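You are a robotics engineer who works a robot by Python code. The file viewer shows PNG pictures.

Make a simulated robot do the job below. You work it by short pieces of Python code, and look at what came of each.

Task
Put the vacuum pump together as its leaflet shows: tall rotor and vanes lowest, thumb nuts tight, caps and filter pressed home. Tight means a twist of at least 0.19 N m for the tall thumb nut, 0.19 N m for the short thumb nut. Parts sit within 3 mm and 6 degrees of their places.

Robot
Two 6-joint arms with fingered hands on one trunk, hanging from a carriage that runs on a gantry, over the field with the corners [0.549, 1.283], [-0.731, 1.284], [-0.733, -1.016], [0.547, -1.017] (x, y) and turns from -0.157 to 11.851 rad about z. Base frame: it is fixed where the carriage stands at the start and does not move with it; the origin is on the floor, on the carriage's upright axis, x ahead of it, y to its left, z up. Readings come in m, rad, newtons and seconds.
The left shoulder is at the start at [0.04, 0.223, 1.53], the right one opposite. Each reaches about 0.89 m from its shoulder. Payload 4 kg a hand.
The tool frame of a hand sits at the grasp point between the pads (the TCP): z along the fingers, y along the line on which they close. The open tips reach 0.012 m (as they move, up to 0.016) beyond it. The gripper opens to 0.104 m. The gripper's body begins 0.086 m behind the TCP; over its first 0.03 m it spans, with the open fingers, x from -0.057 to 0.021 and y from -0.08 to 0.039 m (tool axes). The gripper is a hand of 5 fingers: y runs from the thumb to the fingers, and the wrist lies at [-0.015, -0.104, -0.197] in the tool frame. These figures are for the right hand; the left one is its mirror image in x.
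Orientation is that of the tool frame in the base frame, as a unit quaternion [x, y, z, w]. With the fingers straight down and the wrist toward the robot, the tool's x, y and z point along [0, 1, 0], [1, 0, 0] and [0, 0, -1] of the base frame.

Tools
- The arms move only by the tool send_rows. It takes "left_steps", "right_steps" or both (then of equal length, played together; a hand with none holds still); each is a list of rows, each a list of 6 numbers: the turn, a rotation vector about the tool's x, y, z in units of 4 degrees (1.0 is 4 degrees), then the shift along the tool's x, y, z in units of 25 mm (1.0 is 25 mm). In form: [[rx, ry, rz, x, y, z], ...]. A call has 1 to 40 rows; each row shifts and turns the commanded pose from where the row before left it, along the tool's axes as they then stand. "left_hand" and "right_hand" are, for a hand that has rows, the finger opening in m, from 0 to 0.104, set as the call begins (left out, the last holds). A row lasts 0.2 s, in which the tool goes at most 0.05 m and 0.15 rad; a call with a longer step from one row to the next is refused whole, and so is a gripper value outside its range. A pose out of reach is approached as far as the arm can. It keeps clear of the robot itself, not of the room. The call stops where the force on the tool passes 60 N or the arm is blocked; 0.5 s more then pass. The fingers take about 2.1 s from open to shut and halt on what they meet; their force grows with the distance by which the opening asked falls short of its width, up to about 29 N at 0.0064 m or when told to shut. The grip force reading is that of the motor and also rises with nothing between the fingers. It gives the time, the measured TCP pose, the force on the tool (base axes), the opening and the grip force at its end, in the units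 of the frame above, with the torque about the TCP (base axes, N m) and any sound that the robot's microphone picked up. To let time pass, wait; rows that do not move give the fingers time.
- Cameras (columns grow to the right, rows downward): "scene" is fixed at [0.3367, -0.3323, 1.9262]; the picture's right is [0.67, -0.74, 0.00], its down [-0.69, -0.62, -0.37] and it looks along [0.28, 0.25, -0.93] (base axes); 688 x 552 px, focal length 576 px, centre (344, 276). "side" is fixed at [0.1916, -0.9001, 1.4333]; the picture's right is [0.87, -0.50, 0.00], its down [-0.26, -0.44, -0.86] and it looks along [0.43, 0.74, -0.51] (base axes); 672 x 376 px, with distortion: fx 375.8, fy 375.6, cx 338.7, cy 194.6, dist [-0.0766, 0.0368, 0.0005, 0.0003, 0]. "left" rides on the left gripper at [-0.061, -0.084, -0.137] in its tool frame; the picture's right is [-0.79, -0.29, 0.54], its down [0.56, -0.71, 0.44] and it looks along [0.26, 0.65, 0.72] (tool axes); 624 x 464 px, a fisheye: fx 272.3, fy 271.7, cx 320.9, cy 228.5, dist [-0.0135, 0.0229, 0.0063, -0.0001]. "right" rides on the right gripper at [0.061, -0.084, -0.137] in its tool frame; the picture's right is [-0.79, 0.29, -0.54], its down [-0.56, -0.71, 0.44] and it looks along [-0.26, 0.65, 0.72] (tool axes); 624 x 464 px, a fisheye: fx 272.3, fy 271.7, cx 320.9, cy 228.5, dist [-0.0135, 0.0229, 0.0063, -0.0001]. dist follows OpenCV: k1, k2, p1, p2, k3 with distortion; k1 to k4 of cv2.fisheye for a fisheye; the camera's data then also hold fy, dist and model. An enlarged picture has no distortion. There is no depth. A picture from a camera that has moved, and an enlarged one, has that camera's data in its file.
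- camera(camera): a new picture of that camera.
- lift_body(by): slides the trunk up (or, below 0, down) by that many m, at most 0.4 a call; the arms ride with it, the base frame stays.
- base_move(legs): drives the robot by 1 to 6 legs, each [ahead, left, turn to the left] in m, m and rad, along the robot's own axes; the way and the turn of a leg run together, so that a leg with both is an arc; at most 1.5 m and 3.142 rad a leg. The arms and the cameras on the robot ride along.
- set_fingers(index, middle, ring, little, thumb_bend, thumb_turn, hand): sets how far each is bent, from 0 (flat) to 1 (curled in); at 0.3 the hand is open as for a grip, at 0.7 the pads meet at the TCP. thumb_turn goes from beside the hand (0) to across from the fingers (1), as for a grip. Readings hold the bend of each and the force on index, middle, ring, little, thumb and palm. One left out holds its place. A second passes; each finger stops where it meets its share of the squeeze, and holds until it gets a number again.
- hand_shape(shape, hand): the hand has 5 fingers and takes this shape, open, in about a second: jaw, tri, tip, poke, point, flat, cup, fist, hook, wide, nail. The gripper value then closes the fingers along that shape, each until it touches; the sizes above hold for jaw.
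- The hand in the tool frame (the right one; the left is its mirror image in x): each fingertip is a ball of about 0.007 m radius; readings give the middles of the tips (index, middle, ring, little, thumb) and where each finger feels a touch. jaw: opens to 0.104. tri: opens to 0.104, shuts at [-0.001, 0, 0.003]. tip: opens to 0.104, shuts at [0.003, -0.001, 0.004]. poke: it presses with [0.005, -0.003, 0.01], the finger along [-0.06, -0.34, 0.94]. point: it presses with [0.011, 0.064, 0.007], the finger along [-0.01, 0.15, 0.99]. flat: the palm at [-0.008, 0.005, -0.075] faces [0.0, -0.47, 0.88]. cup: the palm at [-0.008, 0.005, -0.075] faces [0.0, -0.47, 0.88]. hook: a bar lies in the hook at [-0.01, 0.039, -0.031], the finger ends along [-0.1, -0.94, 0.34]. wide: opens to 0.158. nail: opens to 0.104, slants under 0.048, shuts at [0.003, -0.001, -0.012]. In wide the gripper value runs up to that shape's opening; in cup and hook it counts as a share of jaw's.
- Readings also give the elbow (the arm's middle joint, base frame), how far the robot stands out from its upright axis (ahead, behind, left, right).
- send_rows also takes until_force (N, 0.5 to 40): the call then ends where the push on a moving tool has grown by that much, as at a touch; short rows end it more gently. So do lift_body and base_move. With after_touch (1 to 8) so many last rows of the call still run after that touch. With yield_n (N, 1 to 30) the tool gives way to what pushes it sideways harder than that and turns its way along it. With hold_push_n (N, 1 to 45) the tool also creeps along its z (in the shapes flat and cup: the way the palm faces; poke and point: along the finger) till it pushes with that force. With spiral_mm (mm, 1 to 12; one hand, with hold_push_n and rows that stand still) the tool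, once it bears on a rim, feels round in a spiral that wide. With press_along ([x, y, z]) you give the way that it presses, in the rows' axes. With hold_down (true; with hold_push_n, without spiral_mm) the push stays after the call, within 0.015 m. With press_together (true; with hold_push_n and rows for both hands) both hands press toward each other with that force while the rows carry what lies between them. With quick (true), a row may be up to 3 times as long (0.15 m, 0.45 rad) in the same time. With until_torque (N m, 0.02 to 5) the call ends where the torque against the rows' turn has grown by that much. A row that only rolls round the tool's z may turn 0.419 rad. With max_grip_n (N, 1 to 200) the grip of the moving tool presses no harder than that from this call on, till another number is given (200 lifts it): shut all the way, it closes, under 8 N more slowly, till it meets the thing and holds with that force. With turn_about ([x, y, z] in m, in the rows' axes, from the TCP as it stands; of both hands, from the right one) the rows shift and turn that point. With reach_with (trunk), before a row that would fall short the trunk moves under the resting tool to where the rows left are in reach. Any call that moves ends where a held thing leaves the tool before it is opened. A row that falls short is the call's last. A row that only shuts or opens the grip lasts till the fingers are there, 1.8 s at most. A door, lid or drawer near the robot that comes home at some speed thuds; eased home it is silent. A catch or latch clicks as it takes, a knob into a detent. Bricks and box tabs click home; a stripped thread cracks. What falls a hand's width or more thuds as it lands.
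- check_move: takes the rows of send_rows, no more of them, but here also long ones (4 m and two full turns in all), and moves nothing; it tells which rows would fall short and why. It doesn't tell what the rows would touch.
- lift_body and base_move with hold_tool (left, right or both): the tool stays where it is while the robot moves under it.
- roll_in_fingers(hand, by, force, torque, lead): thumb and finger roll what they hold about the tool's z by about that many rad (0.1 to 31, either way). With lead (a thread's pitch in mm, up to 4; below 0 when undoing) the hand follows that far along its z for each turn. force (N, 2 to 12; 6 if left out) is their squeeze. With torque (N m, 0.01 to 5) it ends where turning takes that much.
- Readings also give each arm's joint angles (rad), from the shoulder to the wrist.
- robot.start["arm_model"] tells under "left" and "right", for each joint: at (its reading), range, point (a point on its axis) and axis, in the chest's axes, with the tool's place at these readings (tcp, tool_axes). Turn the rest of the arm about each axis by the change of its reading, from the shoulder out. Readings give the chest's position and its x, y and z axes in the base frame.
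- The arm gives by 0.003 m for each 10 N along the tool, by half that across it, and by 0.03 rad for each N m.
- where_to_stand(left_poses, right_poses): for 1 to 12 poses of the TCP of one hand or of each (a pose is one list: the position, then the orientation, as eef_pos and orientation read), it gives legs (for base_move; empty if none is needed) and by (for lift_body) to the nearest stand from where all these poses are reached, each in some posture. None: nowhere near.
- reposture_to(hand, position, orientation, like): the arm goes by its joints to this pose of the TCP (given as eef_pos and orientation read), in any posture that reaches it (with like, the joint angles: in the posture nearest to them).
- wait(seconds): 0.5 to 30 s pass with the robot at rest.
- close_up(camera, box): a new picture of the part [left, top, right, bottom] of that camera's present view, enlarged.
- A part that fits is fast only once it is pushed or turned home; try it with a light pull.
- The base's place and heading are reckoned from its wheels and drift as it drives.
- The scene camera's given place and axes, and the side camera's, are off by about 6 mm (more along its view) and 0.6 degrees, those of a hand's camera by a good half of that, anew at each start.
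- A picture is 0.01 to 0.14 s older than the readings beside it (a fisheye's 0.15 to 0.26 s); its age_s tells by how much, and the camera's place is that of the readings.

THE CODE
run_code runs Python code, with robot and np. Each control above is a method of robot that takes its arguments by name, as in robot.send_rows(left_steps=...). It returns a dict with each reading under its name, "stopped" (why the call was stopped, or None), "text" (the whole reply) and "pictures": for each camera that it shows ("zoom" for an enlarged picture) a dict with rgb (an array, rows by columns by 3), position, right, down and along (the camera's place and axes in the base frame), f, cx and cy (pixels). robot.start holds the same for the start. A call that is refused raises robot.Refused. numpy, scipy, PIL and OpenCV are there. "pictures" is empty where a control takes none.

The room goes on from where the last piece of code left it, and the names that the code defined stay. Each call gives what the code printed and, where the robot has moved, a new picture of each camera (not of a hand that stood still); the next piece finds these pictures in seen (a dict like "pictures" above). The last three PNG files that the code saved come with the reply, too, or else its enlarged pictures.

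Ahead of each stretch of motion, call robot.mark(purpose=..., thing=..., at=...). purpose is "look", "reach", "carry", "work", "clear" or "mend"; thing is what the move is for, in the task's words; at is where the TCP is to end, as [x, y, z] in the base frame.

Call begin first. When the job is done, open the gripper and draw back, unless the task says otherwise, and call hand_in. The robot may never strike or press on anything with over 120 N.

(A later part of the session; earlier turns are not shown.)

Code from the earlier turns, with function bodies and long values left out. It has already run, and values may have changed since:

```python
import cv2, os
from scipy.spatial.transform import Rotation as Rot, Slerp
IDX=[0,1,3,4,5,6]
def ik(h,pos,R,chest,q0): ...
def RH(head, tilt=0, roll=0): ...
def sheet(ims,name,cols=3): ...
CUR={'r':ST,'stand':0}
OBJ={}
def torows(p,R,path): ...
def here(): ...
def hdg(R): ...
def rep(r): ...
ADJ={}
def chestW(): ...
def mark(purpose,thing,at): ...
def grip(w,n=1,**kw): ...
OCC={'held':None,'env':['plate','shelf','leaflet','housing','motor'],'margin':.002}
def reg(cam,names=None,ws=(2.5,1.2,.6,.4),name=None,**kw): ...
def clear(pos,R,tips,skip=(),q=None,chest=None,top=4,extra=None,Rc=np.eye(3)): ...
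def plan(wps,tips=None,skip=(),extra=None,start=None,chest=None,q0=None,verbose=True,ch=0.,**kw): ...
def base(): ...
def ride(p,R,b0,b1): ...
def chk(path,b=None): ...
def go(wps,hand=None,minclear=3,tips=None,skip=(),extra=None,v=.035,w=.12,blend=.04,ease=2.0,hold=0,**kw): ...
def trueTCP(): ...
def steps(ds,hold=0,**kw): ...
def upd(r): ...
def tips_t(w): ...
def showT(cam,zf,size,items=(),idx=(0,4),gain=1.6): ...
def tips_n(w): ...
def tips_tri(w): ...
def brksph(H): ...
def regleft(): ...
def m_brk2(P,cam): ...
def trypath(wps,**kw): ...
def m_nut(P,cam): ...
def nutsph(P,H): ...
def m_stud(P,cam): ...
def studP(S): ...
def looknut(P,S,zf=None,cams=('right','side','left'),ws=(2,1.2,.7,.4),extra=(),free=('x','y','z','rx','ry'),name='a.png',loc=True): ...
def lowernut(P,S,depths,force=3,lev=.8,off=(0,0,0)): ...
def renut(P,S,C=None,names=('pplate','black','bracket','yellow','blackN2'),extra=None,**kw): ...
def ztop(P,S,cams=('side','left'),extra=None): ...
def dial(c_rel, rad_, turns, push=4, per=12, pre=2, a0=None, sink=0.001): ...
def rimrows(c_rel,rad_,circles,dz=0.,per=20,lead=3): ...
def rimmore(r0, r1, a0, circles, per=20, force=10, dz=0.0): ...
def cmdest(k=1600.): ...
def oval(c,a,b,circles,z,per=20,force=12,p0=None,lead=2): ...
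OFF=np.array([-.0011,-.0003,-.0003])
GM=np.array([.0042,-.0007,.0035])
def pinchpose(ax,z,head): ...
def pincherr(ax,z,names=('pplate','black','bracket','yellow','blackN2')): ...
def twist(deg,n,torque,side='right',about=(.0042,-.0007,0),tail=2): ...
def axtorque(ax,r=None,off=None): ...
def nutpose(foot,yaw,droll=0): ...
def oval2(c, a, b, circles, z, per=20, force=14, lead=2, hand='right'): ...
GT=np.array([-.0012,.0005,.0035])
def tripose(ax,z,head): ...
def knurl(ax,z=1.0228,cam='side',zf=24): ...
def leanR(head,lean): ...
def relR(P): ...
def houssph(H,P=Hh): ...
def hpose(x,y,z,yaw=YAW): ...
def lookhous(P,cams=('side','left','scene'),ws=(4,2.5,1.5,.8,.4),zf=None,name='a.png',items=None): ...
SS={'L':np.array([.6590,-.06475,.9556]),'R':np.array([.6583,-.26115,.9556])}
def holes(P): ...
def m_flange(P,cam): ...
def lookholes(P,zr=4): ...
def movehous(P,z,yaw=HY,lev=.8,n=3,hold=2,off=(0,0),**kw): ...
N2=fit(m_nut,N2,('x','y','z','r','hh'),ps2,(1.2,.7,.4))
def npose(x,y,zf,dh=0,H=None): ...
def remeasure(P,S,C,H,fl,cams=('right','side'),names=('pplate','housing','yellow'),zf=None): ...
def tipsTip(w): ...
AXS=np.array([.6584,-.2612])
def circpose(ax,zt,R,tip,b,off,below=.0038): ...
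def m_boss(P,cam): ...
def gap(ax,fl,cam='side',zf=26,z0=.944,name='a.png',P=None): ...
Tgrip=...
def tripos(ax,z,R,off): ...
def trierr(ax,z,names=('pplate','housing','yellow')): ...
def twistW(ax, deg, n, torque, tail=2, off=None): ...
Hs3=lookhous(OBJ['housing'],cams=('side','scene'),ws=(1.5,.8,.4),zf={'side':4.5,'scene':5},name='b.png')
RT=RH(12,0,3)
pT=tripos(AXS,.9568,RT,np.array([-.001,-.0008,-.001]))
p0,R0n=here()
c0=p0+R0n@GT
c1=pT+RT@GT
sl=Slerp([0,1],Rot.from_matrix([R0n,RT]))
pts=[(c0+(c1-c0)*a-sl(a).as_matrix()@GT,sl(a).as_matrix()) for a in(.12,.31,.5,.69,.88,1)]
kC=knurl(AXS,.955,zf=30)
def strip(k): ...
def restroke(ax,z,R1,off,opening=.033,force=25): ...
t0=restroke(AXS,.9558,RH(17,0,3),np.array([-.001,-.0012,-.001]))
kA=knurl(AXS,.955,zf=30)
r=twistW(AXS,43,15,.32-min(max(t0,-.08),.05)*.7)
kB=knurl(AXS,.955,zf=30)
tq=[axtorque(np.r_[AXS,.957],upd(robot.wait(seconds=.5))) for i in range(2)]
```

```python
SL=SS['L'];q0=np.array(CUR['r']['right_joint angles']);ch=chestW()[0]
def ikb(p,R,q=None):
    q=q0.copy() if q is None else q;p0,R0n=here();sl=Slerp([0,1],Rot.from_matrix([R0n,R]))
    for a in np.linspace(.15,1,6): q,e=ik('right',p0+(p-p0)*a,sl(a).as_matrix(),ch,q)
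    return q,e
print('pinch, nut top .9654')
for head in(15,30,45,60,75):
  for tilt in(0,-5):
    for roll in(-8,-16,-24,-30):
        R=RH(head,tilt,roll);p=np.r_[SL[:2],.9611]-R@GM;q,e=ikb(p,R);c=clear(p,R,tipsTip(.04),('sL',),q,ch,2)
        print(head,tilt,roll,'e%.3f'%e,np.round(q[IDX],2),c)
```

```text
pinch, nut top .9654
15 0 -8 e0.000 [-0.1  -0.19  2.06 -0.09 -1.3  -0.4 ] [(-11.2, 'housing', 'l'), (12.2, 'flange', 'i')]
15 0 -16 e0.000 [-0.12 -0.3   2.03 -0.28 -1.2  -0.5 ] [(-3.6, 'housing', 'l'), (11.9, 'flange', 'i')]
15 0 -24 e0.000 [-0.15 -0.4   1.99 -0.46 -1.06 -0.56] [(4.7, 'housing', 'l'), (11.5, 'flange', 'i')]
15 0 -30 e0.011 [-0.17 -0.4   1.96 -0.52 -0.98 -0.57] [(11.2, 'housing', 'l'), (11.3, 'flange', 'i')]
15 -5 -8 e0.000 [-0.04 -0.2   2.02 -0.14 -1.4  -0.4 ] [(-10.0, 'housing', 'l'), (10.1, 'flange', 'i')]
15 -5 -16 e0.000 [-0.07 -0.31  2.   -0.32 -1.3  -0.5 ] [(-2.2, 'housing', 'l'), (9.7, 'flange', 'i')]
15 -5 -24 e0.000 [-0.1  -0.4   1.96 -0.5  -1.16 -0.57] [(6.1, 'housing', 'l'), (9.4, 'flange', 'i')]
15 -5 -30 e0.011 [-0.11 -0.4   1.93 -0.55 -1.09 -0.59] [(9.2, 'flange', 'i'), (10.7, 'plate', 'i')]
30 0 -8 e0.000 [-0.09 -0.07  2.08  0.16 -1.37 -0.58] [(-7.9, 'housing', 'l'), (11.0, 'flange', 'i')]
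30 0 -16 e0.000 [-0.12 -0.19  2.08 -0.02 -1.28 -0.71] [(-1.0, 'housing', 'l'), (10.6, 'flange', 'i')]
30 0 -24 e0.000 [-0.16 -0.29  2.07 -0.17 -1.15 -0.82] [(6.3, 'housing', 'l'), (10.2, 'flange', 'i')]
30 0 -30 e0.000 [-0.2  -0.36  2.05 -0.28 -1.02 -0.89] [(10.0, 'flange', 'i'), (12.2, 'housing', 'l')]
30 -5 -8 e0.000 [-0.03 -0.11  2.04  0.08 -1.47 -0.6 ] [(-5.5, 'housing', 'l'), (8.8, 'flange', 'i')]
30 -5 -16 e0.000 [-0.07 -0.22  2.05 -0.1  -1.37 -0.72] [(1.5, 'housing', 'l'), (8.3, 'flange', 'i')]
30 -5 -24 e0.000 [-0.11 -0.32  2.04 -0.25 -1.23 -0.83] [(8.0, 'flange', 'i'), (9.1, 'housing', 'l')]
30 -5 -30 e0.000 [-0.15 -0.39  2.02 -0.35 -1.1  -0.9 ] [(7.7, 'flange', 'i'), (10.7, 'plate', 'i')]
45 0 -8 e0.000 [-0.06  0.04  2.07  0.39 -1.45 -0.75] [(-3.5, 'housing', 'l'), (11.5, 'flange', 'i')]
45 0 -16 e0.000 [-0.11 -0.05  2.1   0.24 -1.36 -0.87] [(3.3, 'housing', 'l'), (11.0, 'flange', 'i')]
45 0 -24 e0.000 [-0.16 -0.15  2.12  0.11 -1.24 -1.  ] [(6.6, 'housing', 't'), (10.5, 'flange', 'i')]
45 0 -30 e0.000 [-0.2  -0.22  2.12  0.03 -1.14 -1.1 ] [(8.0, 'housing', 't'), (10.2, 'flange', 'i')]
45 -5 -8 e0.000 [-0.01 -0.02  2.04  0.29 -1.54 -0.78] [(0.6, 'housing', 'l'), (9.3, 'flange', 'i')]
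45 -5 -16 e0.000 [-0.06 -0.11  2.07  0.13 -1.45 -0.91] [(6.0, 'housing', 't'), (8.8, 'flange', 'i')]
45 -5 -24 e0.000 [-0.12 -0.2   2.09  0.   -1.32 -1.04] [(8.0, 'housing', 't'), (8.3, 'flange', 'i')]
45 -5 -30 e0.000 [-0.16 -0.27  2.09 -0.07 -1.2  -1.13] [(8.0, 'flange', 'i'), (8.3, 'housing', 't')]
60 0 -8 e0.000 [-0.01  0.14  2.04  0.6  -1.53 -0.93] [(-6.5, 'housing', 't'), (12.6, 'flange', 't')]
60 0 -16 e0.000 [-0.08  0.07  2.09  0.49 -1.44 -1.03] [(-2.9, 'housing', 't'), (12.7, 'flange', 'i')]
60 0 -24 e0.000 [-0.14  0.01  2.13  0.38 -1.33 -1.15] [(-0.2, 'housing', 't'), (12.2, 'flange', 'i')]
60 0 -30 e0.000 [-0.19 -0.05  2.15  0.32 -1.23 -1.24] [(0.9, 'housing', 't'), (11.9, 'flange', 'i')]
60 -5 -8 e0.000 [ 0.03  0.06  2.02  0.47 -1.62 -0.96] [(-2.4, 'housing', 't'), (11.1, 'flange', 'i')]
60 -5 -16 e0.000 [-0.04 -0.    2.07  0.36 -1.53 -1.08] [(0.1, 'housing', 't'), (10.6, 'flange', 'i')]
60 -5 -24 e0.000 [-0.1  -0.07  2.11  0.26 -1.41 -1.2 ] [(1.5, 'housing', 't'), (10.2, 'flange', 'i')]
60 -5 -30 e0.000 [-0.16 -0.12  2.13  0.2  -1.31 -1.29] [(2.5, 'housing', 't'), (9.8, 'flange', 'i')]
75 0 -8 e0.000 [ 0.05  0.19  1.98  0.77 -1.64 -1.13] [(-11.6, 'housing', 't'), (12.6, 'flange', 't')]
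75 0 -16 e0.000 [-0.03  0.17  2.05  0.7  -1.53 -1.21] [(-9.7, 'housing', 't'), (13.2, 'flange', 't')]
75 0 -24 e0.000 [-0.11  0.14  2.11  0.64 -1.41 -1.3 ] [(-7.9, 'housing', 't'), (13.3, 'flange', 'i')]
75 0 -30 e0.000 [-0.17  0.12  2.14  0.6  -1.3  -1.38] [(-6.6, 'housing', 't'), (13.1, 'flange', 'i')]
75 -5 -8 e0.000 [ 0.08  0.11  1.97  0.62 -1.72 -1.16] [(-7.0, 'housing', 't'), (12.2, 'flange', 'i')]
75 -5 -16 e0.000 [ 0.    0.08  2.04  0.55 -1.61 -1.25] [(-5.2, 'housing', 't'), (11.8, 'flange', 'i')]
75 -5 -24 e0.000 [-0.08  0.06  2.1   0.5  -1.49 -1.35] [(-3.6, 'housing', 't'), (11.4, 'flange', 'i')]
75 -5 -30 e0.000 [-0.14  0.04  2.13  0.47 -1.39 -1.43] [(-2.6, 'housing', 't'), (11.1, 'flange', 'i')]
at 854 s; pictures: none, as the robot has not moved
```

```python
def tips_ext(w):
    T=tips_tri(w);T[2]=[-.031,.059,0];T[3]=[-.055,.055,-.018];return T
Tge=Tgrip.copy();Tge[2]=[-.031,.059,0];Tge[3]=[-.055,.055,-.018]
print('tri, small fingers stretched: closed / open .033')
for roll in(-6,-10,-14):
  for tilt in(0,-3):
    for head in(55,45,35,25,15,5):
        R=RH(head,tilt,roll);p=np.r_[SL[:2],.956]-R@GT;q,e=ikb(p,R)
        print(head,tilt,roll,'e%.3f q2 %.2f'%(e,q[IDX][1]),clear(p,R,Tge,('sL','flange','plate'),q,ch,1),clear(p,R,tips_ext(.033),('sL','flange','plate'),q,ch,1),'| curled',clear(p,R,Tgrip,('sL','flange','plate'),q,ch,1),np.round((Tge@R.T+p)[[0,1,4],2]*1000,1))
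```

```text
tri, small fingers stretched: closed / open .033
55 0 -6 e0.000 q2 0.12 [(2.2, 'housing', 't')] [(-1.6, 'housing', 't')] | curled [(2.2, 'housing', 't')] [955.3 957.3 957.7]
45 0 -6 e0.000 q2 0.05 [(7.3, 'housing', 't')] [(3.9, 'housing', 't')] | curled [(-0.4, 'housing', 'l')] [955.3 957.3 957.7]
35 0 -6 e0.000 q2 -0.02 [(6.5, 'housing', 'palm')] [(6.5, 'housing', 'palm')] | curled [(-4.0, 'housing', 'l')] [955.3 957.3 957.7]
25 0 -6 e0.000 q2 -0.10 [(2.4, 'housing', 'palm')] [(2.4, 'housing', 'palm')] | curled [(-6.6, 'housing', 'l')] [955.3 957.3 957.7]
15 0 -6 e0.000 q2 -0.18 [(-3.0, 'housing', 'l')] [(-3.0, 'housing', 'l')] | curled [(-8.1, 'housing', 'l')] [955.3 957.3 957.7]
5 0 -6 e0.000 q2 -0.25 [(-9.7, 'housing', 'l')] [(-9.7, 'housing', 'l')] | curled [(-10.5, 'housing', 'l')] [955.3 957.3 957.7]
55 -3 -6 e0.000 q2 0.07 [(4.5, 'housing', 't')] [(0.7, 'housing', 't')] | curled [(4.5, 'housing', 't')] [954.4 956.5 958.5]
45 -3 -6 e0.000 q2 0.02 [(9.2, 'housing', 't')] [(5.9, 'housing', 't')] | curled [(1.5, 'housing', 'l')] [954.4 956.5 958.5]
35 -3 -6 e0.000 q2 -0.05 [(8.2, 'housing', 'palm')] [(8.2, 'housing', 'palm')] | curled [(-2.4, 'housing', 'l')] [954.4 956.5 958.5]
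25 -3 -6 e0.000 q2 -0.12 [(3.4, 'housing', 'palm')] [(3.4, 'housing', 'palm')] | curled [(-5.4, 'housing', 'l')] [954.4 956.5 958.5]
15 -3 -6 e0.000 q2 -0.19 [(-1.8, 'housing', 'l')] [(-1.8, 'housing', 'l')] | curled [(-7.4, 'housing', 'l')] [954.4 956.5 958.5]
5 -3 -6 e0.000 q2 -0.25 [(-8.4, 'housing', 'l')] [(-8.4, 'housing', 'l')] | curled [(-10.2, 'housing', 'l')] [954.4 956.5 958.5]
55 0 -10 e0.000 q2 0.08 [(4.3, 'housing', 't')] [(0.5, 'housing', 't')] | curled [(4.3, 'housing', 't')] [954.8 957.9 957.6]
45 0 -10 e0.000 q2 0.01 [(9.7, 'housing', 't')] [(6.4, 'housing', 't')] | curled [(2.2, 'housing', 'l')] [954.8 957.9 957.6]
35 0 -10 e0.000 q2 -0.08 [(11.7, 'housing', 'palm')] [(11.7, 'housing', 'palm')] | curled [(-1.0, 'housing', 'l')] [954.8 957.9 957.6]
25 0 -10 e0.000 q2 -0.16 [(8.3, 'housing', 'palm')] [(8.3, 'housing', 'palm')] | curled [(-3.2, 'housing', 'l')] [954.8 957.9 957.6]
15 0 -10 e0.000 q2 -0.24 [(2.3, 'housing', 'l')] [(2.3, 'housing', 'l')] | curled [(-4.5, 'housing', 'l')] [954.8 957.9 957.6]
5 0 -10 e0.000 q2 -0.31 [(-4.7, 'housing', 'l')] [(-4.7, 'housing', 'l')] | curled [(-6.6, 'housing', 'l')] [954.8 957.9 957.6]
55 -3 -10 e0.000 q2 0.04 [(6.4, 'housing', 't')] [(2.7, 'housing', 't')] | curled [(6.4, 'housing', 't')] [953.8 957.1 958.4]
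45 -3 -10 e0.000 q2 -0.03 [(11.6, 'housing', 't')] [(8.4, 'housing', 't')] | curled [(4.3, 'housing', 'l')] [953.8 957.1 958.4]
35 -3 -10 e0.000 q2 -0.10 [(13.7, 'housing', 'palm')] [(13.7, 'housing', 'palm')] | curled [(0.7, 'housing', 'l')] [953.8 957.1 958.4]
25 -3 -10 e0.000 q2 -0.17 [(9.6, 'housing', 'palm')] [(9.6, 'housing', 'palm')] | curled [(-2.0, 'housing', 'l')] [953.8 957.1 958.4]
15 -3 -10 e0.000 q2 -0.24 [(3.5, 'housing', 'l')] [(3.5, 'housing', 'l')] | curled [(-3.8, 'housing', 'l')] [953.8 957.1 958.4]
5 -3 -10 e0.000 q2 -0.30 [(-3.4, 'housing', 'l')] [(-3.4, 'housing', 'l')] | curled [(-6.3, 'housing', 'l')] [953.8 957.1 958.4]
55 0 -14 e0.000 q2 0.04 [(6.2, 'housing', 't')] [(2.5, 'housing', 't')] | curled [(6.2, 'housing', 't')] [954.2 958.5 957.4]
45 0 -14 e0.000 q2 -0.04 [(12.2, 'housing', 't')] [(8.9, 'housing', 't')] | curled [(5.0, 'housing', 'l')] [954.2 958.5 957.4]
35 0 -14 e0.000 q2 -0.13 [(16.9, 'housing', 'palm')] [(14.9, 'housing', 't')] | curled [(2.2, 'housing', 'l')] [954.2 958.5 957.4]
25 0 -14 e0.000 q2 -0.22 [(13.9, 'housing', 'l')] [(13.9, 'housing', 'l')] | curled [(0.3, 'housing', 'l')] [954.2 958.5 957.4]
15 0 -14 e0.000 q2 -0.29 [(7.5, 'housing', 'l')] [(7.5, 'housing', 'l')] | curled [(-0.8, 'housing', 'l')] [954.2 958.5 957.4]
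5 0 -14 e0.000 q2 -0.35 [(0.5, 'housing', 'l')] [(0.5, 'housing', 'l')] | curled [(-2.5, 'housing', 'l')] [954.2 958.5 957.4]
55 -3 -14 e0.000 q2 -0.00 [(8.4, 'housing', 't')] [(4.7, 'housing', 't')] | curled [(8.4, 'housing', 't')] [953.2 957.7 958.2]
45 -3 -14 e0.000 q2 -0.08 [(14.0, 'housing', 't')] [(10.4, 'housing', 't')] | curled [(7.1, 'housing', 'l')] [953.2 957.7 958.2]
35 -3 -14 e0.000 q2 -0.16 [(19.1, 'housing', 'palm')] [(15.5, 'housing', 't')] | curled [(3.9, 'housing', 'l')] [953.2 957.7 958.2]
25 -3 -14 e0.000 q2 -0.23 [(15.6, 'housing', 'palm')] [(15.6, 'housing', 'palm')] | curled [(1.5, 'housing', 'l')] [953.2 957.7 958.2]
15 -3 -14 e0.000 q2 -0.30 [(8.8, 'housing', 'l')] [(8.8, 'housing', 'l')] | curled [(-0.0, 'housing', 'l')] [953.2 957.7 958.2]
5 -3 -14 e0.000 q2 -0.35 [(1.3, 'housing', 'l')] [(1.3, 'housing', 'l')] | curled [(-2.2, 'housing', 'l')] [953.2 957.7 958.2]
at 854 s; pictures: none, as the robot has not moved
```

```python
def circheck(R,T,fi,zt=.961,rad=.0185,skip=('sL',)):
    worst={};qs=[]
    for a in range(0,360,45):
        ball=np.r_[SL[:2]+[rad*np.cos(np.radians(a)),rad*np.sin(np.radians(a))],zt-.0035];p=ball-R@T[fi]
        q,e=ikb(p,R) if a==0 else ik('right',p,R,ch,q);qs.append(np.r_[q[IDX],e])
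        for d,k,l in clear(p,R,T,skip,q,ch,4):
            if k not in worst or d<worst[k][0]: worst[k]=(d,k,l,a)
    qs=np.array(qs);return 'e%.3f q2min %.2f q6min %.2f'%(qs[:,6].max(),qs[:,1].min(),qs[:,4].min()),sorted(worst.values())[:3]
print('thumb')
for w in(.104,.08):
  for head in(60,75,90):
    for tilt,roll in((0,0),(-4,0),(-4,-8),(-8,-8)):
        T=tipsTip(w);print(w,head,tilt,roll,*circheck(RH(head,tilt,roll),T,4))
```

```text
thumb
0.104 60 0 0 e0.000 q2min -0.09 q6min -1.65 [(8.0, 'flange', 't', 45), (12.2, 'plate', 't', 0), (12.4, 'housing', 't', 270)]
0.104 60 -4 0 e0.000 q2min -0.13 q6min -1.69 [(8.0, 'flange', 't', 45), (12.2, 'plate', 't', 0), (12.4, 'housing', 't', 270)]
0.104 60 -4 -8 e0.000 q2min -0.20 q6min -1.61 [(8.0, 'flange', 't', 45), (12.2, 'plate', 't', 0), (12.4, 'housing', 't', 270)]
0.104 60 -8 -8 e0.000 q2min -0.24 q6min -1.64 [(8.0, 'flange', 't', 45), (12.2, 'plate', 't', 0), (12.4, 'housing', 't', 270)]
0.104 75 0 0 e0.000 q2min -0.07 q6min -1.79 [(8.0, 'flange', 't', 45), (12.2, 'plate', 't', 0), (12.4, 'housing', 't', 270)]
0.104 75 -4 0 e0.000 q2min -0.12 q6min -1.82 [(8.0, 'flange', 't', 45), (12.2, 'plate', 't', 0), (12.4, 'housing', 't', 270)]
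0.104 75 -4 -8 e0.000 q2min -0.17 q6min -1.73 [(8.0, 'flange', 't', 45), (12.2, 'plate', 't', 0), (12.4, 'housing', 't', 270)]
0.104 75 -8 -8 e0.000 q2min -0.22 q6min -1.75 [(8.0, 'flange', 't', 45), (12.2, 'plate', 't', 0), (12.4, 'housing', 't', 270)]
0.104 90 0 0 e0.000 q2min -0.07 q6min -1.93 [(8.0, 'flange', 't', 45), (12.2, 'plate', 't', 0), (12.3, 'housing', 't', 270)]
0.104 90 -4 0 e0.000 q2min -0.12 q6min -1.96 [(8.0, 'flange', 't', 45), (12.2, 'plate', 't', 0), (12.4, 'housing', 't', 270)]
0.104 90 -4 -8 e0.000 q2min -0.14 q6min -1.86 [(8.0, 'flange', 't', 45), (12.2, 'plate', 't', 0), (12.4, 'housing', 't', 270)]
0.104 90 -8 -8 e0.000 q2min -0.20 q6min -1.88 [(8.0, 'flange', 't', 45), (12.2, 'plate', 't', 0), (12.4, 'housing', 't', 270)]
0.08 60 0 0 e0.000 q2min -0.05 q6min -1.65 [(8.0, 'flange', 't', 45), (8.3, 'housing', 't', 270), (12.2, 'plate', 't', 0)]
0.08 60 -4 0 e0.000 q2min -0.10 q6min -1.70 [(8.0, 'flange', 't', 45), (9.7, 'housing', 't', 270), (12.2, 'plate', 't', 0)]
0.08 60 -4 -8 e0.000 q2min -0.17 q6min -1.61 [(8.0, 'flange', 't', 45), (11.2, 'housing', 't', 270), (12.2, 'plate', 't', 0)]
0.08 60 -8 -8 e0.000 q2min -0.21 q6min -1.65 [(8.0, 'flange', 't', 45), (12.2, 'plate', 't', 0), (12.4, 'housing', 't', 270)]
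0.08 75 0 0 e0.000 q2min -0.03 q6min -1.78 [(7.9, 'housing', 't', 270), (8.0, 'flange', 't', 45), (12.2, 'plate', 't', 0)]
0.08 75 -4 0 e0.000 q2min -0.09 q6min -1.82 [(8.0, 'flange', 't', 45), (9.4, 'housing', 't', 270), (12.2, 'plate', 't', 0)]
0.08 75 -4 -8 e0.000 q2min -0.13 q6min -1.73 [(8.0, 'flange', 't', 45), (10.1, 'housing', 't', 270), (12.2, 'plate', 't', 0)]
0.08 75 -8 -8 e0.000 q2min -0.18 q6min -1.76 [(8.0, 'flange', 't', 45), (11.6, 'housing', 't', 270), (12.2, 'plate', 't', 0)]
0.08 90 0 0 e0.000 q2min -0.03 q6min -1.93 [(7.6, 'housing', 't', 270), (8.0, 'flange', 't', 45), (12.2, 'plate', 't', 0)]
0.08 90 -4 0 e0.000 q2min -0.09 q6min -1.95 [(8.0, 'flange', 't', 45), (9.1, 'housing', 't', 270), (12.2, 'plate', 't', 0)]
0.08 90 -4 -8 e0.000 q2min -0.10 q6min -1.86 [(8.0, 'flange', 't', 45), (9.1, 'housing', 't', 270), (12.2, 'plate', 't', 0)]
0.08 90 -8 -8 e0.000 q2min -0.16 q6min -1.88 [(8.0, 'flange', 't', 45), (10.6, 'housing', 't', 270), (12.2, 'plate', 't', 0)]
at 854 s; pictures: none, as the robot has not moved
```

```python
Theld=tipsTip(.02);Theld[1:4]=[[-.0102,-.002,-.0572],[-.027,-.006,-.0638],[-.0439,-.0076,-.0697]]
for tilt in(1,4):
  for roll in(-22,-26,-30):
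    s=f'tilt {tilt} roll {roll} dz {np.round(np.diff((Theld@RH(0,tilt,roll).T)[[4,0],2])*1000,1)}'
    for head in(28,35,42):
        R=RH(head,tilt,roll);p=np.r_[SL[:2],.9611]-R@GM;q,e=ikb(p,R)
        s+=f'\n    {head} q2 {q[IDX][1]:.2f} {clear(p,R,Theld,("sL","flange","plate"),q,ch,1)} {clear(p,R,tipsTip(.032),("sL",),q,ch,2)}'
    print(s)
for head in(-30,-15,0,15,30):
    R=RH(head,3,-26);p=np.array([N2['x'],N2['y'],.8518])-R@GM;q,e=ikb(p,R);print(head,'e%.3f'%e,np.round(q[IDX],2),clear(p,R,tipsTip(.042),('blackN2',),q,ch,3))
```

```text
tilt 1 roll -22 dz [-3.5]
    28 q2 -0.28 [(3.6, 'housing', 'l')] [(3.6, 'housing', 'l'), (10.0, 'flange', 'i')]
    35 q2 -0.21 [(4.9, 'housing', 'l')] [(4.9, 'housing', 'l'), (9.8, 'flange', 'i')]
    42 q2 -0.15 [(6.5, 'housing', 'l')] [(6.5, 'housing', 'l'), (10.0, 'flange', 'i')]
tilt 1 roll -26 dz [-3.9]
    28 q2 -0.33 [(7.5, 'housing', 'l')] [(7.5, 'housing', 'l'), (9.8, 'flange', 'i')]
    35 q2 -0.27 [(8.4, 'housing', 'l')] [(8.4, 'housing', 'l'), (9.6, 'flange', 'i')]
    42 q2 -0.19 [(9.7, 'housing', 'l')] [(9.7, 'housing', 'l'), (9.8, 'flange', 'i')]
tilt 1 roll -30 dz [-4.3]
    28 q2 -0.37 [(11.4, 'housing', 'l')] [(9.7, 'flange', 'i'), (11.4, 'housing', 'l')]
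    35 q2 -0.31 [(12.1, 'housing', 'l')] [(9.5, 'flange', 'i'), (12.1, 'housing', 'l')]
    42 q2 -0.24 [(13.1, 'housing', 'l')] [(9.6, 'flange', 'i'), (11.5, 'housing', 't')]
tilt 4 roll -22 dz [-1.6]
    28 q2 -0.26 [(2.1, 'housing', 'l')] [(2.1, 'housing', 'l'), (11.1, 'flange', 'i')]
    35 q2 -0.19 [(3.0, 'housing', 'l')] [(3.0, 'housing', 'l'), (11.0, 'flange', 'i')]
    42 q2 -0.11 [(4.3, 'housing', 'l')] [(4.3, 'housing', 'l'), (11.2, 'flange', 'i')]
tilt 4 roll -26 dz [-2.]
    28 q2 -0.31 [(5.9, 'housing', 'l')] [(5.9, 'housing', 'l'), (11.0, 'flange', 'i')]
    35 q2 -0.24 [(6.5, 'housing', 'l')] [(6.5, 'housing', 'l'), (10.8, 'flange', 'i')]
    42 q2 -0.16 [(7.5, 'housing', 'l')] [(7.5, 'housing', 'l'), (11.0, 'flange', 'i')]
tilt 4 roll -30 dz [-2.5]
    28 q2 -0.36 [(9.8, 'housing', 'l')] [(9.8, 'housing', 'l'), (10.8, 'flange', 'i')]
    35 q2 -0.29 [(10.2, 'housing', 'l')] [(10.2, 'housing', 'l'), (10.6, 'flange', 'i')]
    42 q2 -0.21 [(10.8, 'housing', 'l')] [(10.8, 'flange', 'i'), (10.8, 'housing', 'l')]
-30 e0.000 [ 0.39  0.53  0.59 -0.3  -0.51  0.53] [(5.6, 'table', 'i'), (12.7, 'rail', 't'), (15.2, 'tray', 'i')]
-15 e0.000 [ 0.29  0.58  0.73  0.05 -0.41  0.09] [(5.6, 'table', 'i'), (10.8, 'rail', 't'), (14.8, 'tray', 'i')]
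0 e0.000 [ 0.25  0.65  0.81  0.6  -0.39 -0.54] [(5.6, 'table', 'i'), (10.4, 'rail', 't'), (16.9, 'tray', 'i')]
15 e0.000 [ 0.29  0.73  0.75  1.22 -0.49 -1.29] [(5.6, 'table', 'i'), (11.7, 'rail', 't'), (21.1, 'tray', 'i')]
30 e0.007 [ 0.53  0.77  0.38  1.58 -0.73 -1.98] [(5.6, 'table', 'i'), (14.2, 'rail', 't'), (27.3, 'tray', 'i')]
at 854 s; pictures: none, as the robot has not moved
```

```python
RN2=RH(-20,2.5,-25);pN2=np.array([N2['x'],N2['y'],.8520])-RN2@GM-OFF
p0,R0n=here()
w1=[(p0+[0,-.002,.022],R0n),(np.array([.672,-.36,.975]),RH(-14,0,-8))]
path=plan(w1,tips=tips_tri(.036),skip=('sR',),blend=.015);q1=plan.q;print(clear(*path[-1],tips_t(.104)))
w2=[(pN2+[-.002,.015,.06],RN2),(pN2+[0,.003,.019],RN2)]
p2=plan(w2,tips=tips_t(.06),start=path[-1],q0=q1,blend=.02);q2=plan.q;print(chk(path+p2))
RL=RH(43,2.5,-25);pL=np.r_[SL[:2],SL[2]+.0065+.0138]-RL@GM-OFF
exn2=nutsph(N2,(GM+RN2.T@[0,0,.004],RN2.T))
w3=[(pN2+[-.003,.02,.07],RN2),(np.array([.665,-.33,1.05]),RH(-2,2,-24)),(np.array([.655,-.22,1.092]),RH(20,2,-22)),(np.array([.657,-.11,1.092]),RH(40,2,-22)),(pL+[0,.006,.05],RL),(pL,RL)]
p3=plan(w3,tips=Theld,start=(pN2,RN2),q0=q2,extra=exn2,skip=('blackN2','table'),blend=.03);print(chk(path+p2+p3[:22]),len(path+p2+p3))
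```

```text
6 rows ikerr 0.0000 margins [0.92 1.04 0.52 2.45 0.93 2.51] |j6|>1.05 qend [-0.17  0.74  1.81  0.33 -1.05  0.47] 
   [(5.9, 'nutR', 'i', 0.0), (14.8, 'flange', 'm', 0.0), (18.0, 'plate', 'm', 0.0), (21.7, 'housing', 't', 0.0), (55.7, 'motor', 'i', 0.0), (70.6, 'neck', 'palm', 0.0)]
[(64.0, 'housing', 'cam'), (70.2, 'plate', 't'), (75.7, 'flange', 't'), (76.4, 'nutR', 't')]
9 rows ikerr 0.0000 margins [0.99 0.99 0.73 2.54 0.97 2.54] |j6|>0.55 qend [ 0.26  0.59  0.84  0.   -0.55  0.22] 
   [(17.7, 'tray', 'i', 0.96), (21.3, 'rail', 't', 0.96), (21.4, 'blackN2', 'i', 0.96), (26.0, 'table', 'i', 0.96), (63.6, 'housing', 'cam', 0.0), (79.3, 'nutR', 't', 0.0)]
every row is in reach
21 rows ikerr 0.0000 margins [0.95 0.2  0.11 2.58 0.42 2.02] |j6|>0.48 qend [-0.18 -0.16  2.16  0.1  -1.22 -0.98] 
   [(6.8, 'sL', 'held', 0.99), (8.7, 'housing', 'l', 0.99), (13.1, 'neck', 'held', 0.72), (19.9, 'flange', 'held', 0.99), (22.0, 'tray', 'i', 0.0), (23.1, 'rail', 't', 0.0)]
right hand would fall short: row 34 (row 34: the arm would meet the robot's body; short by 0.004 m and 0.0 rad; another posture of the arm reaches the last pose; with reach_with the robot looks for a place from which the rows are in reach) 36
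at 861 s; pictures: scene, side
```

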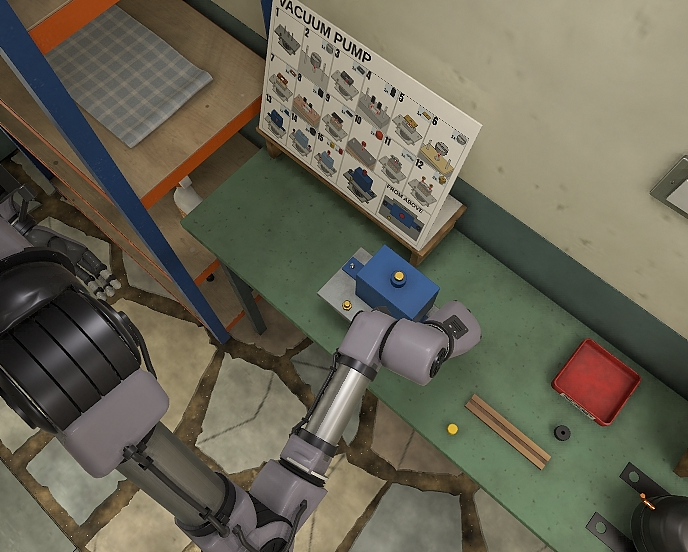

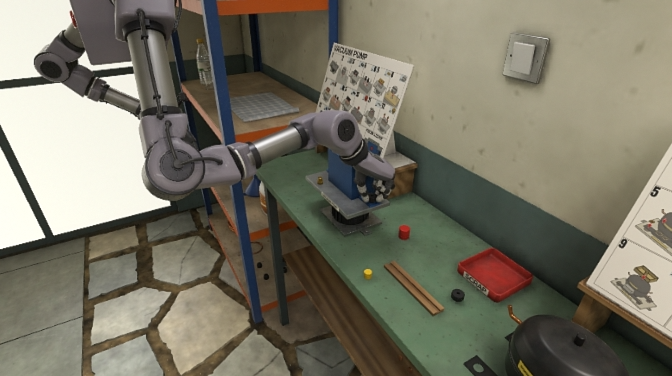

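```python
def densify(wps,start,n=4):
    out=[];p0,R0_=start
    for p,R in wps:
        sl=Slerp([0,1],Rot.from_matrix([R0_,R]));out+=[(p0+(p-p0)*(k+1)/n,sl((k+1)/n).as_matrix()) for k in range(n)];p0,R0_=p,R
    return out
RCL=RH(60,-1,-2);TW=tipsTip(.104)
circ=[(np.r_[SL[:2]+.0175*np.array([np.cos(a),np.sin(a)]),.9575]-RCL@TW[4],RCL) for a in np.arange(0,-6.3,-.785)]
tris=[(np.r_[SL[:2],.956]-RH(h,-2,-12)@GT,RH(h,-2,-12)) for h in(50,40,30,24,18)]
RY=RH(90,0,-38);ycap=[(np.array([.5963,-.1072,z])-RY@GM,RY) for z in(.99,.96)]
over=[(np.array([.657,-.11,1.092]),RH(40,2,-15)),(pL+[0,.006,.05],RL),(pL,RL),(pL-[0,0,.015],RL)]
for b in(base(),[.215,.17,6.],[.20,.18,10.],[.19,.19,14.]):
    b=np.array(b);print('base',b)
    for name,P in(('pinch',over),('circ',over[:1]+circ),('tri',over[:1]+tris)):
        P=[ride(p,R,b,base()) for p,R in P];st=(here()[0]+[0,0,.12],RH(0,0,-10))
        path=densify([st,P[0]],here(),4)+P[1:]
        q=q0.copy();qs=[]
        for p,R in path: q,e=ik('right',p,R,ch,q);qs.append(q[IDX])
        qs=np.array(qs)[7:];print('  ',name,chk(path)[:110],'q2min %.2f q4max %.2f q6min %.2f'%(qs[:,1].min(),qs[:,2].max(),qs[:,4].min()))
```

```text
base [0.2267 0.1596 0.1825]
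   pinch right hand would fall short: row 9, 10 (row 9: the arm would meet the robot's body; short by 0.011 m and 0.017 q2min -0.23 q4max 2.39 q6min -1.65
   circ every row is in reach q2min -0.11 q4max 2.39 q6min -1.65
   tri right hand would fall short: row 13 (row 13: the arm would meet the robot's body; short by 0.001 m and 0.122 r q2min -0.25 q4max 2.39 q6min -1.65
base [0.215 0.17  6.   ]
   pinch every row is in reach q2min 0.01 q4max 2.43 q6min -1.37
   circ every row is in reach q2min 0.08 q4max 2.43 q6min -1.57
   tri every row is in reach q2min -0.06 q4max 2.43 q6min -1.37
base [ 0.2   0.18 10.  ]
   pinch every row is in reach q2min 0.20 q4max 2.41 q6min -1.27
   circ every row is in reach q2min 0.23 q4max 2.41 q6min -1.49
   tri every row is in reach q2min 0.09 q4max 2.41 q6min -1.27
base [ 0.19  0.19 14.  ]
   pinch right hand would fall short: row 7, 8 (row 7: the arm can't take that pose from this posture; short by 0.016 m q2min 0.37 q4max 2.38 q6min -1.15
   circ right hand would fall short: row 7, 8 (row 7: the arm can't take that pose from this posture; short by 0.016 m q2min 0.40 q4max 2.38 q6min -1.38
   tri right hand would fall short: row 7, 8, 9 (row 7: the arm can't take that pose from this posture; short by 0.01 q2min 0.26 q4max 2.38 q6min -1.24
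at 875 s; pictures: scene, side
```

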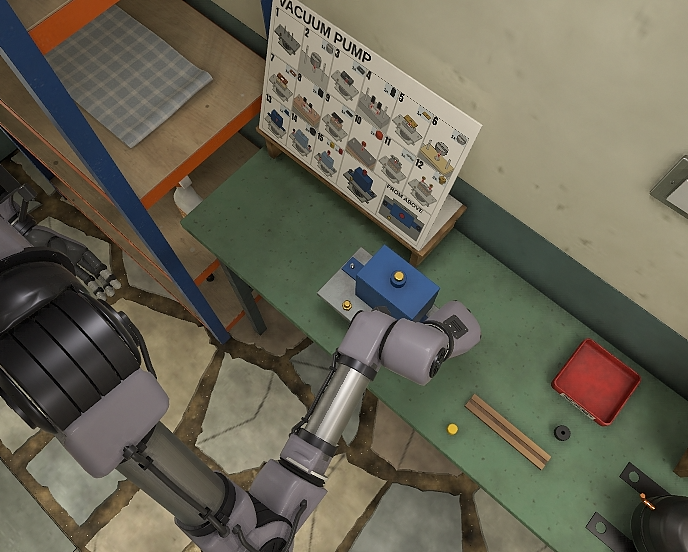

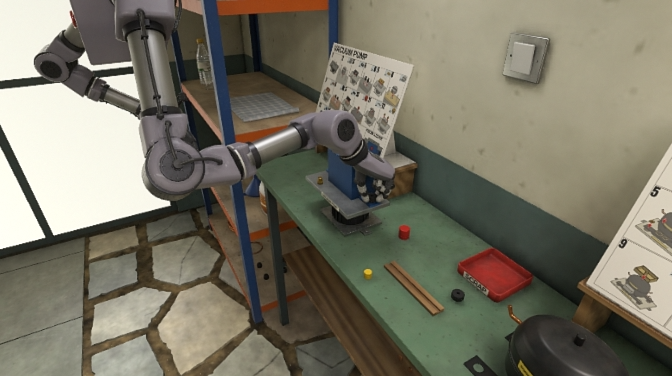

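```python
print('still holding',axtorque(np.r_[AXS,.957],upd(robot.wait(seconds=.5))))
mark('clear','short thumb nut',here()[0]+[0,0,.022])
grip(.036,1,max_grip_n=200)
assert max(CUR['r']['right_finger forces'])<1
p0,R0n=here();w1=[(p0+[0,-.002,.024],R0n),(np.array([.672,-.36,.975]),RH(-14,0,-8))]
mark('reach','short thumb nut',pN2)
go(w1,tips=tips_tri(.036),skip=('sR',),blend=.015)
r=upd(robot.hand_shape(shape='tip',hand='right'));rep(r)
go(w2,hand=.042,tips=tips_t(.06),blend=.02,hold=2)
OCC['held']=None;ADJ.pop('right',None)
reg('right',['pplate','foot','housing','blackN2','yellow','red'],prior=(.006,.005),ws=(4,2.5,1.2,.6,.4),name='b.png')
pt,Rt=trueTCP();e=(np.array([N2['x'],N2['y'],.852])-(pt+Rt@GM))*1000;print('to go',e,'true-here',(pt-here()[0])*1000,hdg(Rt),CUR['r']['right_fingertips'])
Hs3=lookhous(OBJ['housing'],cams=('side','scene'),ws=(1.5,.8,.4),zf={'side':4.5,'scene':5});print(holes(Hs3))
```

```text
still holding 0.123
t 881.6 stop:None W [ 0.6583 -0.261   0.9607] [-9.32 -0.24  2.91] F [-0.3, 0.2, -0.4] M [0.04, -0.01, -0.03] w 0.0361 ff [0.1, 0.0, 0.0, 0.0, 0.0, 0.1]
  > right joints allow a turn about the tool's z of: [1.92, -2.094]
  > stops so far: 2
  tips [[0.0084, 0.0251, 0.0038], [-0.0098, 0.0255, 0.0045], [-0.026, -0.0076, -0.0556], [-0.0422, -0.01, -0.0624], [0.0002, -0.0257, 0.0021]] grip 0.1 bend [0.56, 0.56, 0.95, 0.97, 0.56, 1.0]
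6 rows ikerr 0.0000 margins [0.91 1.04 0.51 2.45 0.93 2.49] |j6|>1.05 qend [-0.17  0.75  1.81  0.33 -1.05  0.47] 
   [(6.5, 'nutR', 'i', 0.0), (15.3, 'flange', 'm', 0.0), (18.4, 'plate', 'm', 0.0), (20.7, 'housing', 't', 0.0), (55.7, 'motor', 'i', 0.0), (70.0, 'neck', 'palm', 0.0)]
t 883.3 stop:None W [ 0.673  -0.3605  0.974 ] [-13.6   -0.19  -8.02] F [-0.6, 0.0, -0.2] M [-0.02, -0.01, -0.01] w 0.0359 ff [0.1, 0.0, 0.1, 0.1, 0.1, 0.0]
  > right joints allow a turn about the tool's z of: [2.094, -2.094]
  > stops so far: 2
  miss mm [ 1.05 -0.49 -1.  ] deg [0.02 0.19 0.4 ]
t 884.2 stop:None W [ 0.673  -0.361   0.9741] [-13.59  -0.1   -8.1 ] F [-0.4, -0.3, 0.1] M [0.01, -0.02, -0.03] w 0.0974 ff [0.0, 0.0, 0.0, 0.1, 0.0, 0.1]
  > stops so far: 2
9 rows ikerr 0.0000 margins [1.   1.   0.73 2.54 0.97 2.55] |j6|>0.55 qend [ 0.26  0.59  0.84  0.   -0.55  0.22] 
   [(17.7, 'tray', 'i', 0.96), (21.3, 'rail', 't', 0.96), (21.4, 'blackN2', 'i', 0.96), (26.0, 'table', 'i', 0.96), (63.6, 'housing', 'cam', 0.0), (79.9, 'nutR', 't', 0.0)]
t 887.2 stop:None W [ 0.6952 -0.5353  0.8765] [-20.13   2.55 -24.86] F [-0.4, 0.0, -0.3] M [-0.02, -0.01, 0.03] w 0.0414 ff [0.0, 0.0, 0.0, 0.1, 0.1, 0.1]
  > right joints allow a turn about the tool's z of: [1.047, -0.698]
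  > stops so far: 2
  miss mm [0.98 3.12 0.23] deg [ 0.11 -0.09 -0.12]
['blackN2']
right reg [-1.19  2.15 -6.85] [-2.2  -0.01 -0.  ] [(161, 0.85)]
to go [ -1.1926  -4.6091 -15.9018] true-here [-0.8974 -1.6275 -3.5435] [-20.0241   3.3072 -26.9325] [[0.0081, 0.0273, 0.0039], [-0.0098, -0.0039, -0.0476], [-0.0261, -0.0071, -0.0545], [-0.042, -0.0084, -0.062], [-0.0009, -0.029, 0.003]]
{'x': 659.21, 'y': -163.89, 'z': 942.89, 'yaw': 0.07, 'rx': 0.03, 'ry': -0.05} [('side', 198, 0.95), ('scene', 545, 0.83)]
{'L': array([  0.1 ,  -0.92, -16.65]), 'R': array([  1.03,  -0.96, -16.76])}
at 887 s; pictures: scene, right, side, b.png, a.png
```

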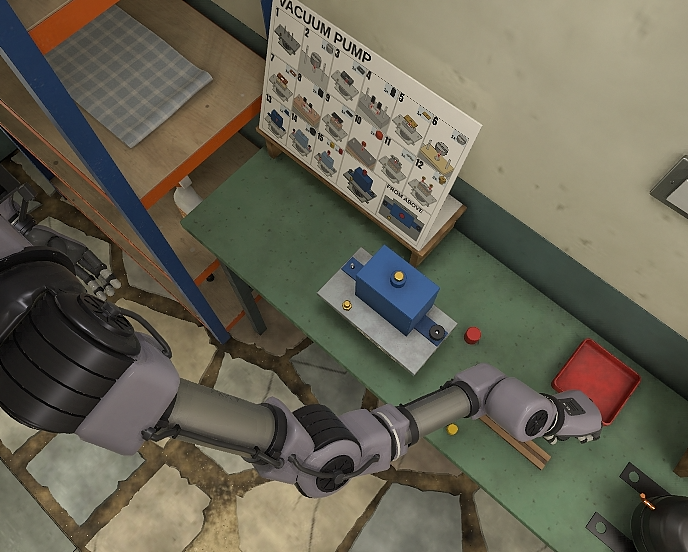

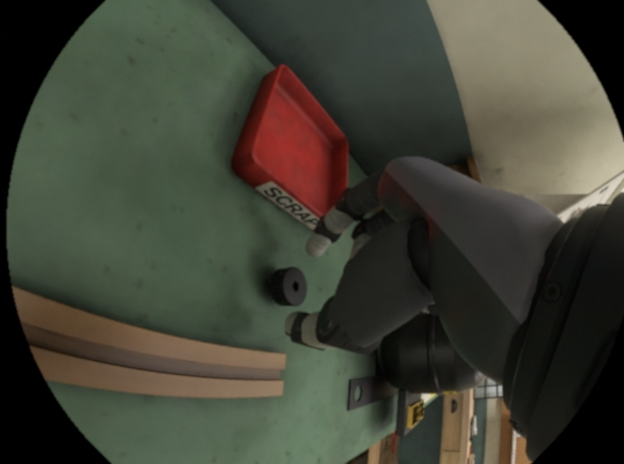

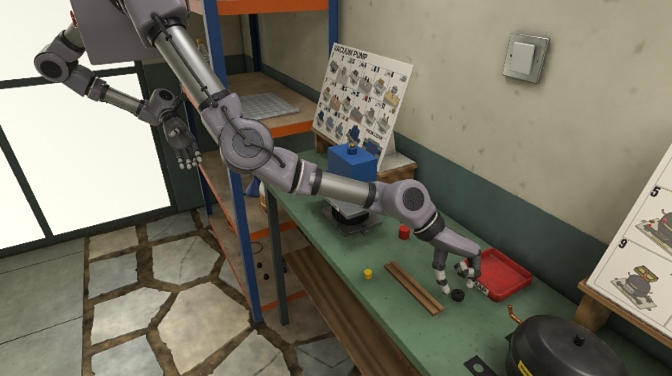

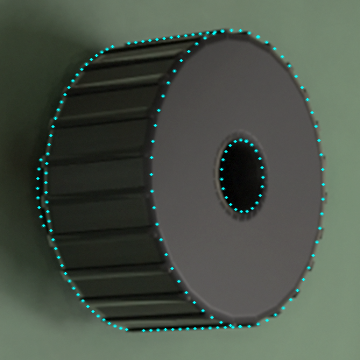

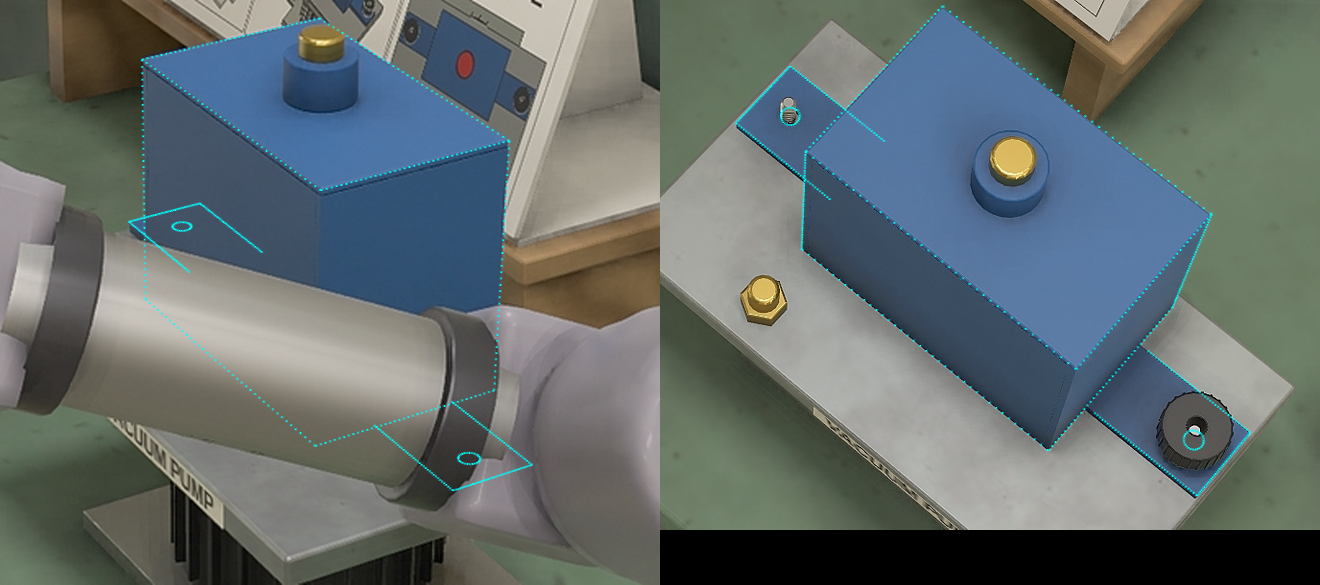

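```python
OBJ['housing']=Hs3;FLR=dict(Hs3,s=-1);FLL=dict(Hs3,s=1)
ADJ.pop('right',None);reg('right',['blackN2'],prior=(.01,.0005),ws=(4,2.5,1.2,.6,.4))
pt,Rt=trueTCP();e=(np.array([N2['x'],N2['y'],.852])-(pt+Rt@GM))*1000;print('to go',e,'true-here',(pt-here()[0])*1000,hdg(Rt))
sheet([showT('side',12,640,[(m_nut,N2)]),showT('right',4,640,[(m_nut,N2)])],'a.png',2)
```

```text
['blackN2']
right reg [-1.38 -1.54 -0.8 ] [-0. -0. -0.] [(150, 0.87)]
to go [ -1.0014  -4.6873 -16.7545] true-here [-1.088  -1.7418 -2.7777] [-20.1268   2.5463 -24.8646]
at 887 s; pictures: a.png
```

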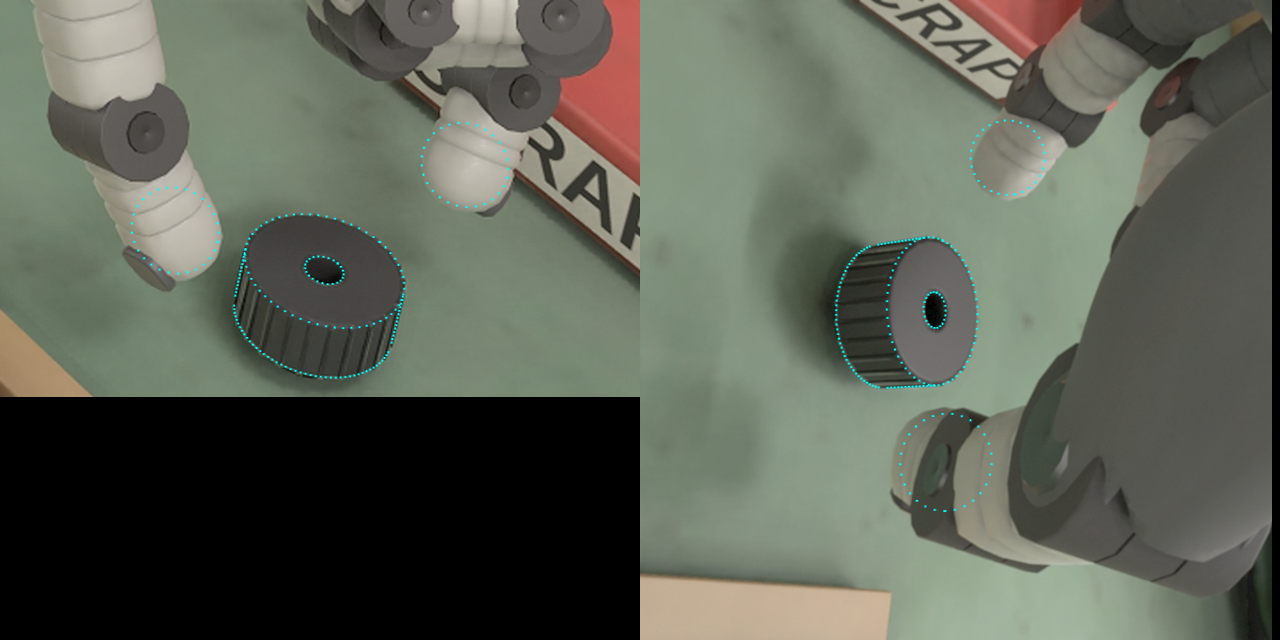

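```python
steps([[-.4,-1.8,-4],[-.9,-4,-11],[-1,-4.7,-16.3]],hold=2,until_force=4)
ADJ.pop('right',None);reg('right',['blackN2'],prior=(.01,.0005),ws=(4,2.5,1.2,.6,.4))
pt,Rt=trueTCP();e=(np.array([N2['x'],N2['y'],.852])-(pt+Rt@GM))*1000;print('to go',e,'true-here',(pt-here()[0])*1000,hdg(Rt))
sheet([showT('side',12,640,[(m_nut,N2)]),showT('right',4,640,[(m_nut,N2)])],'a.png',2)
```

```text
t 888.5 stop:None W [ 0.6932 -0.5409  0.8592] [-20.13   2.55 -24.86] F [0.4, 0.7, -0.4] M [-0.04, 0.01, 0.01] w 0.0416 ff [0.0, 0.0, 0.0, 0.0, 0.1, 0.0]
  > right joints allow a turn about the tool's z of: [0.873, -0.524]
  > stops so far: 2
  tip [ 0.721  -0.545   0.8535] None
['blackN2']
right reg [-1.1  -0.53 -0.43] [ 0. -0. -0.] [(159, 0.84)]
to go [ 0.4183  0.2039 -1.0201] true-here [-0.5087 -1.0327 -1.2121] [-20.1268   2.5462 -24.8644]
at 889 s; pictures: scene, right, side, a.png
```

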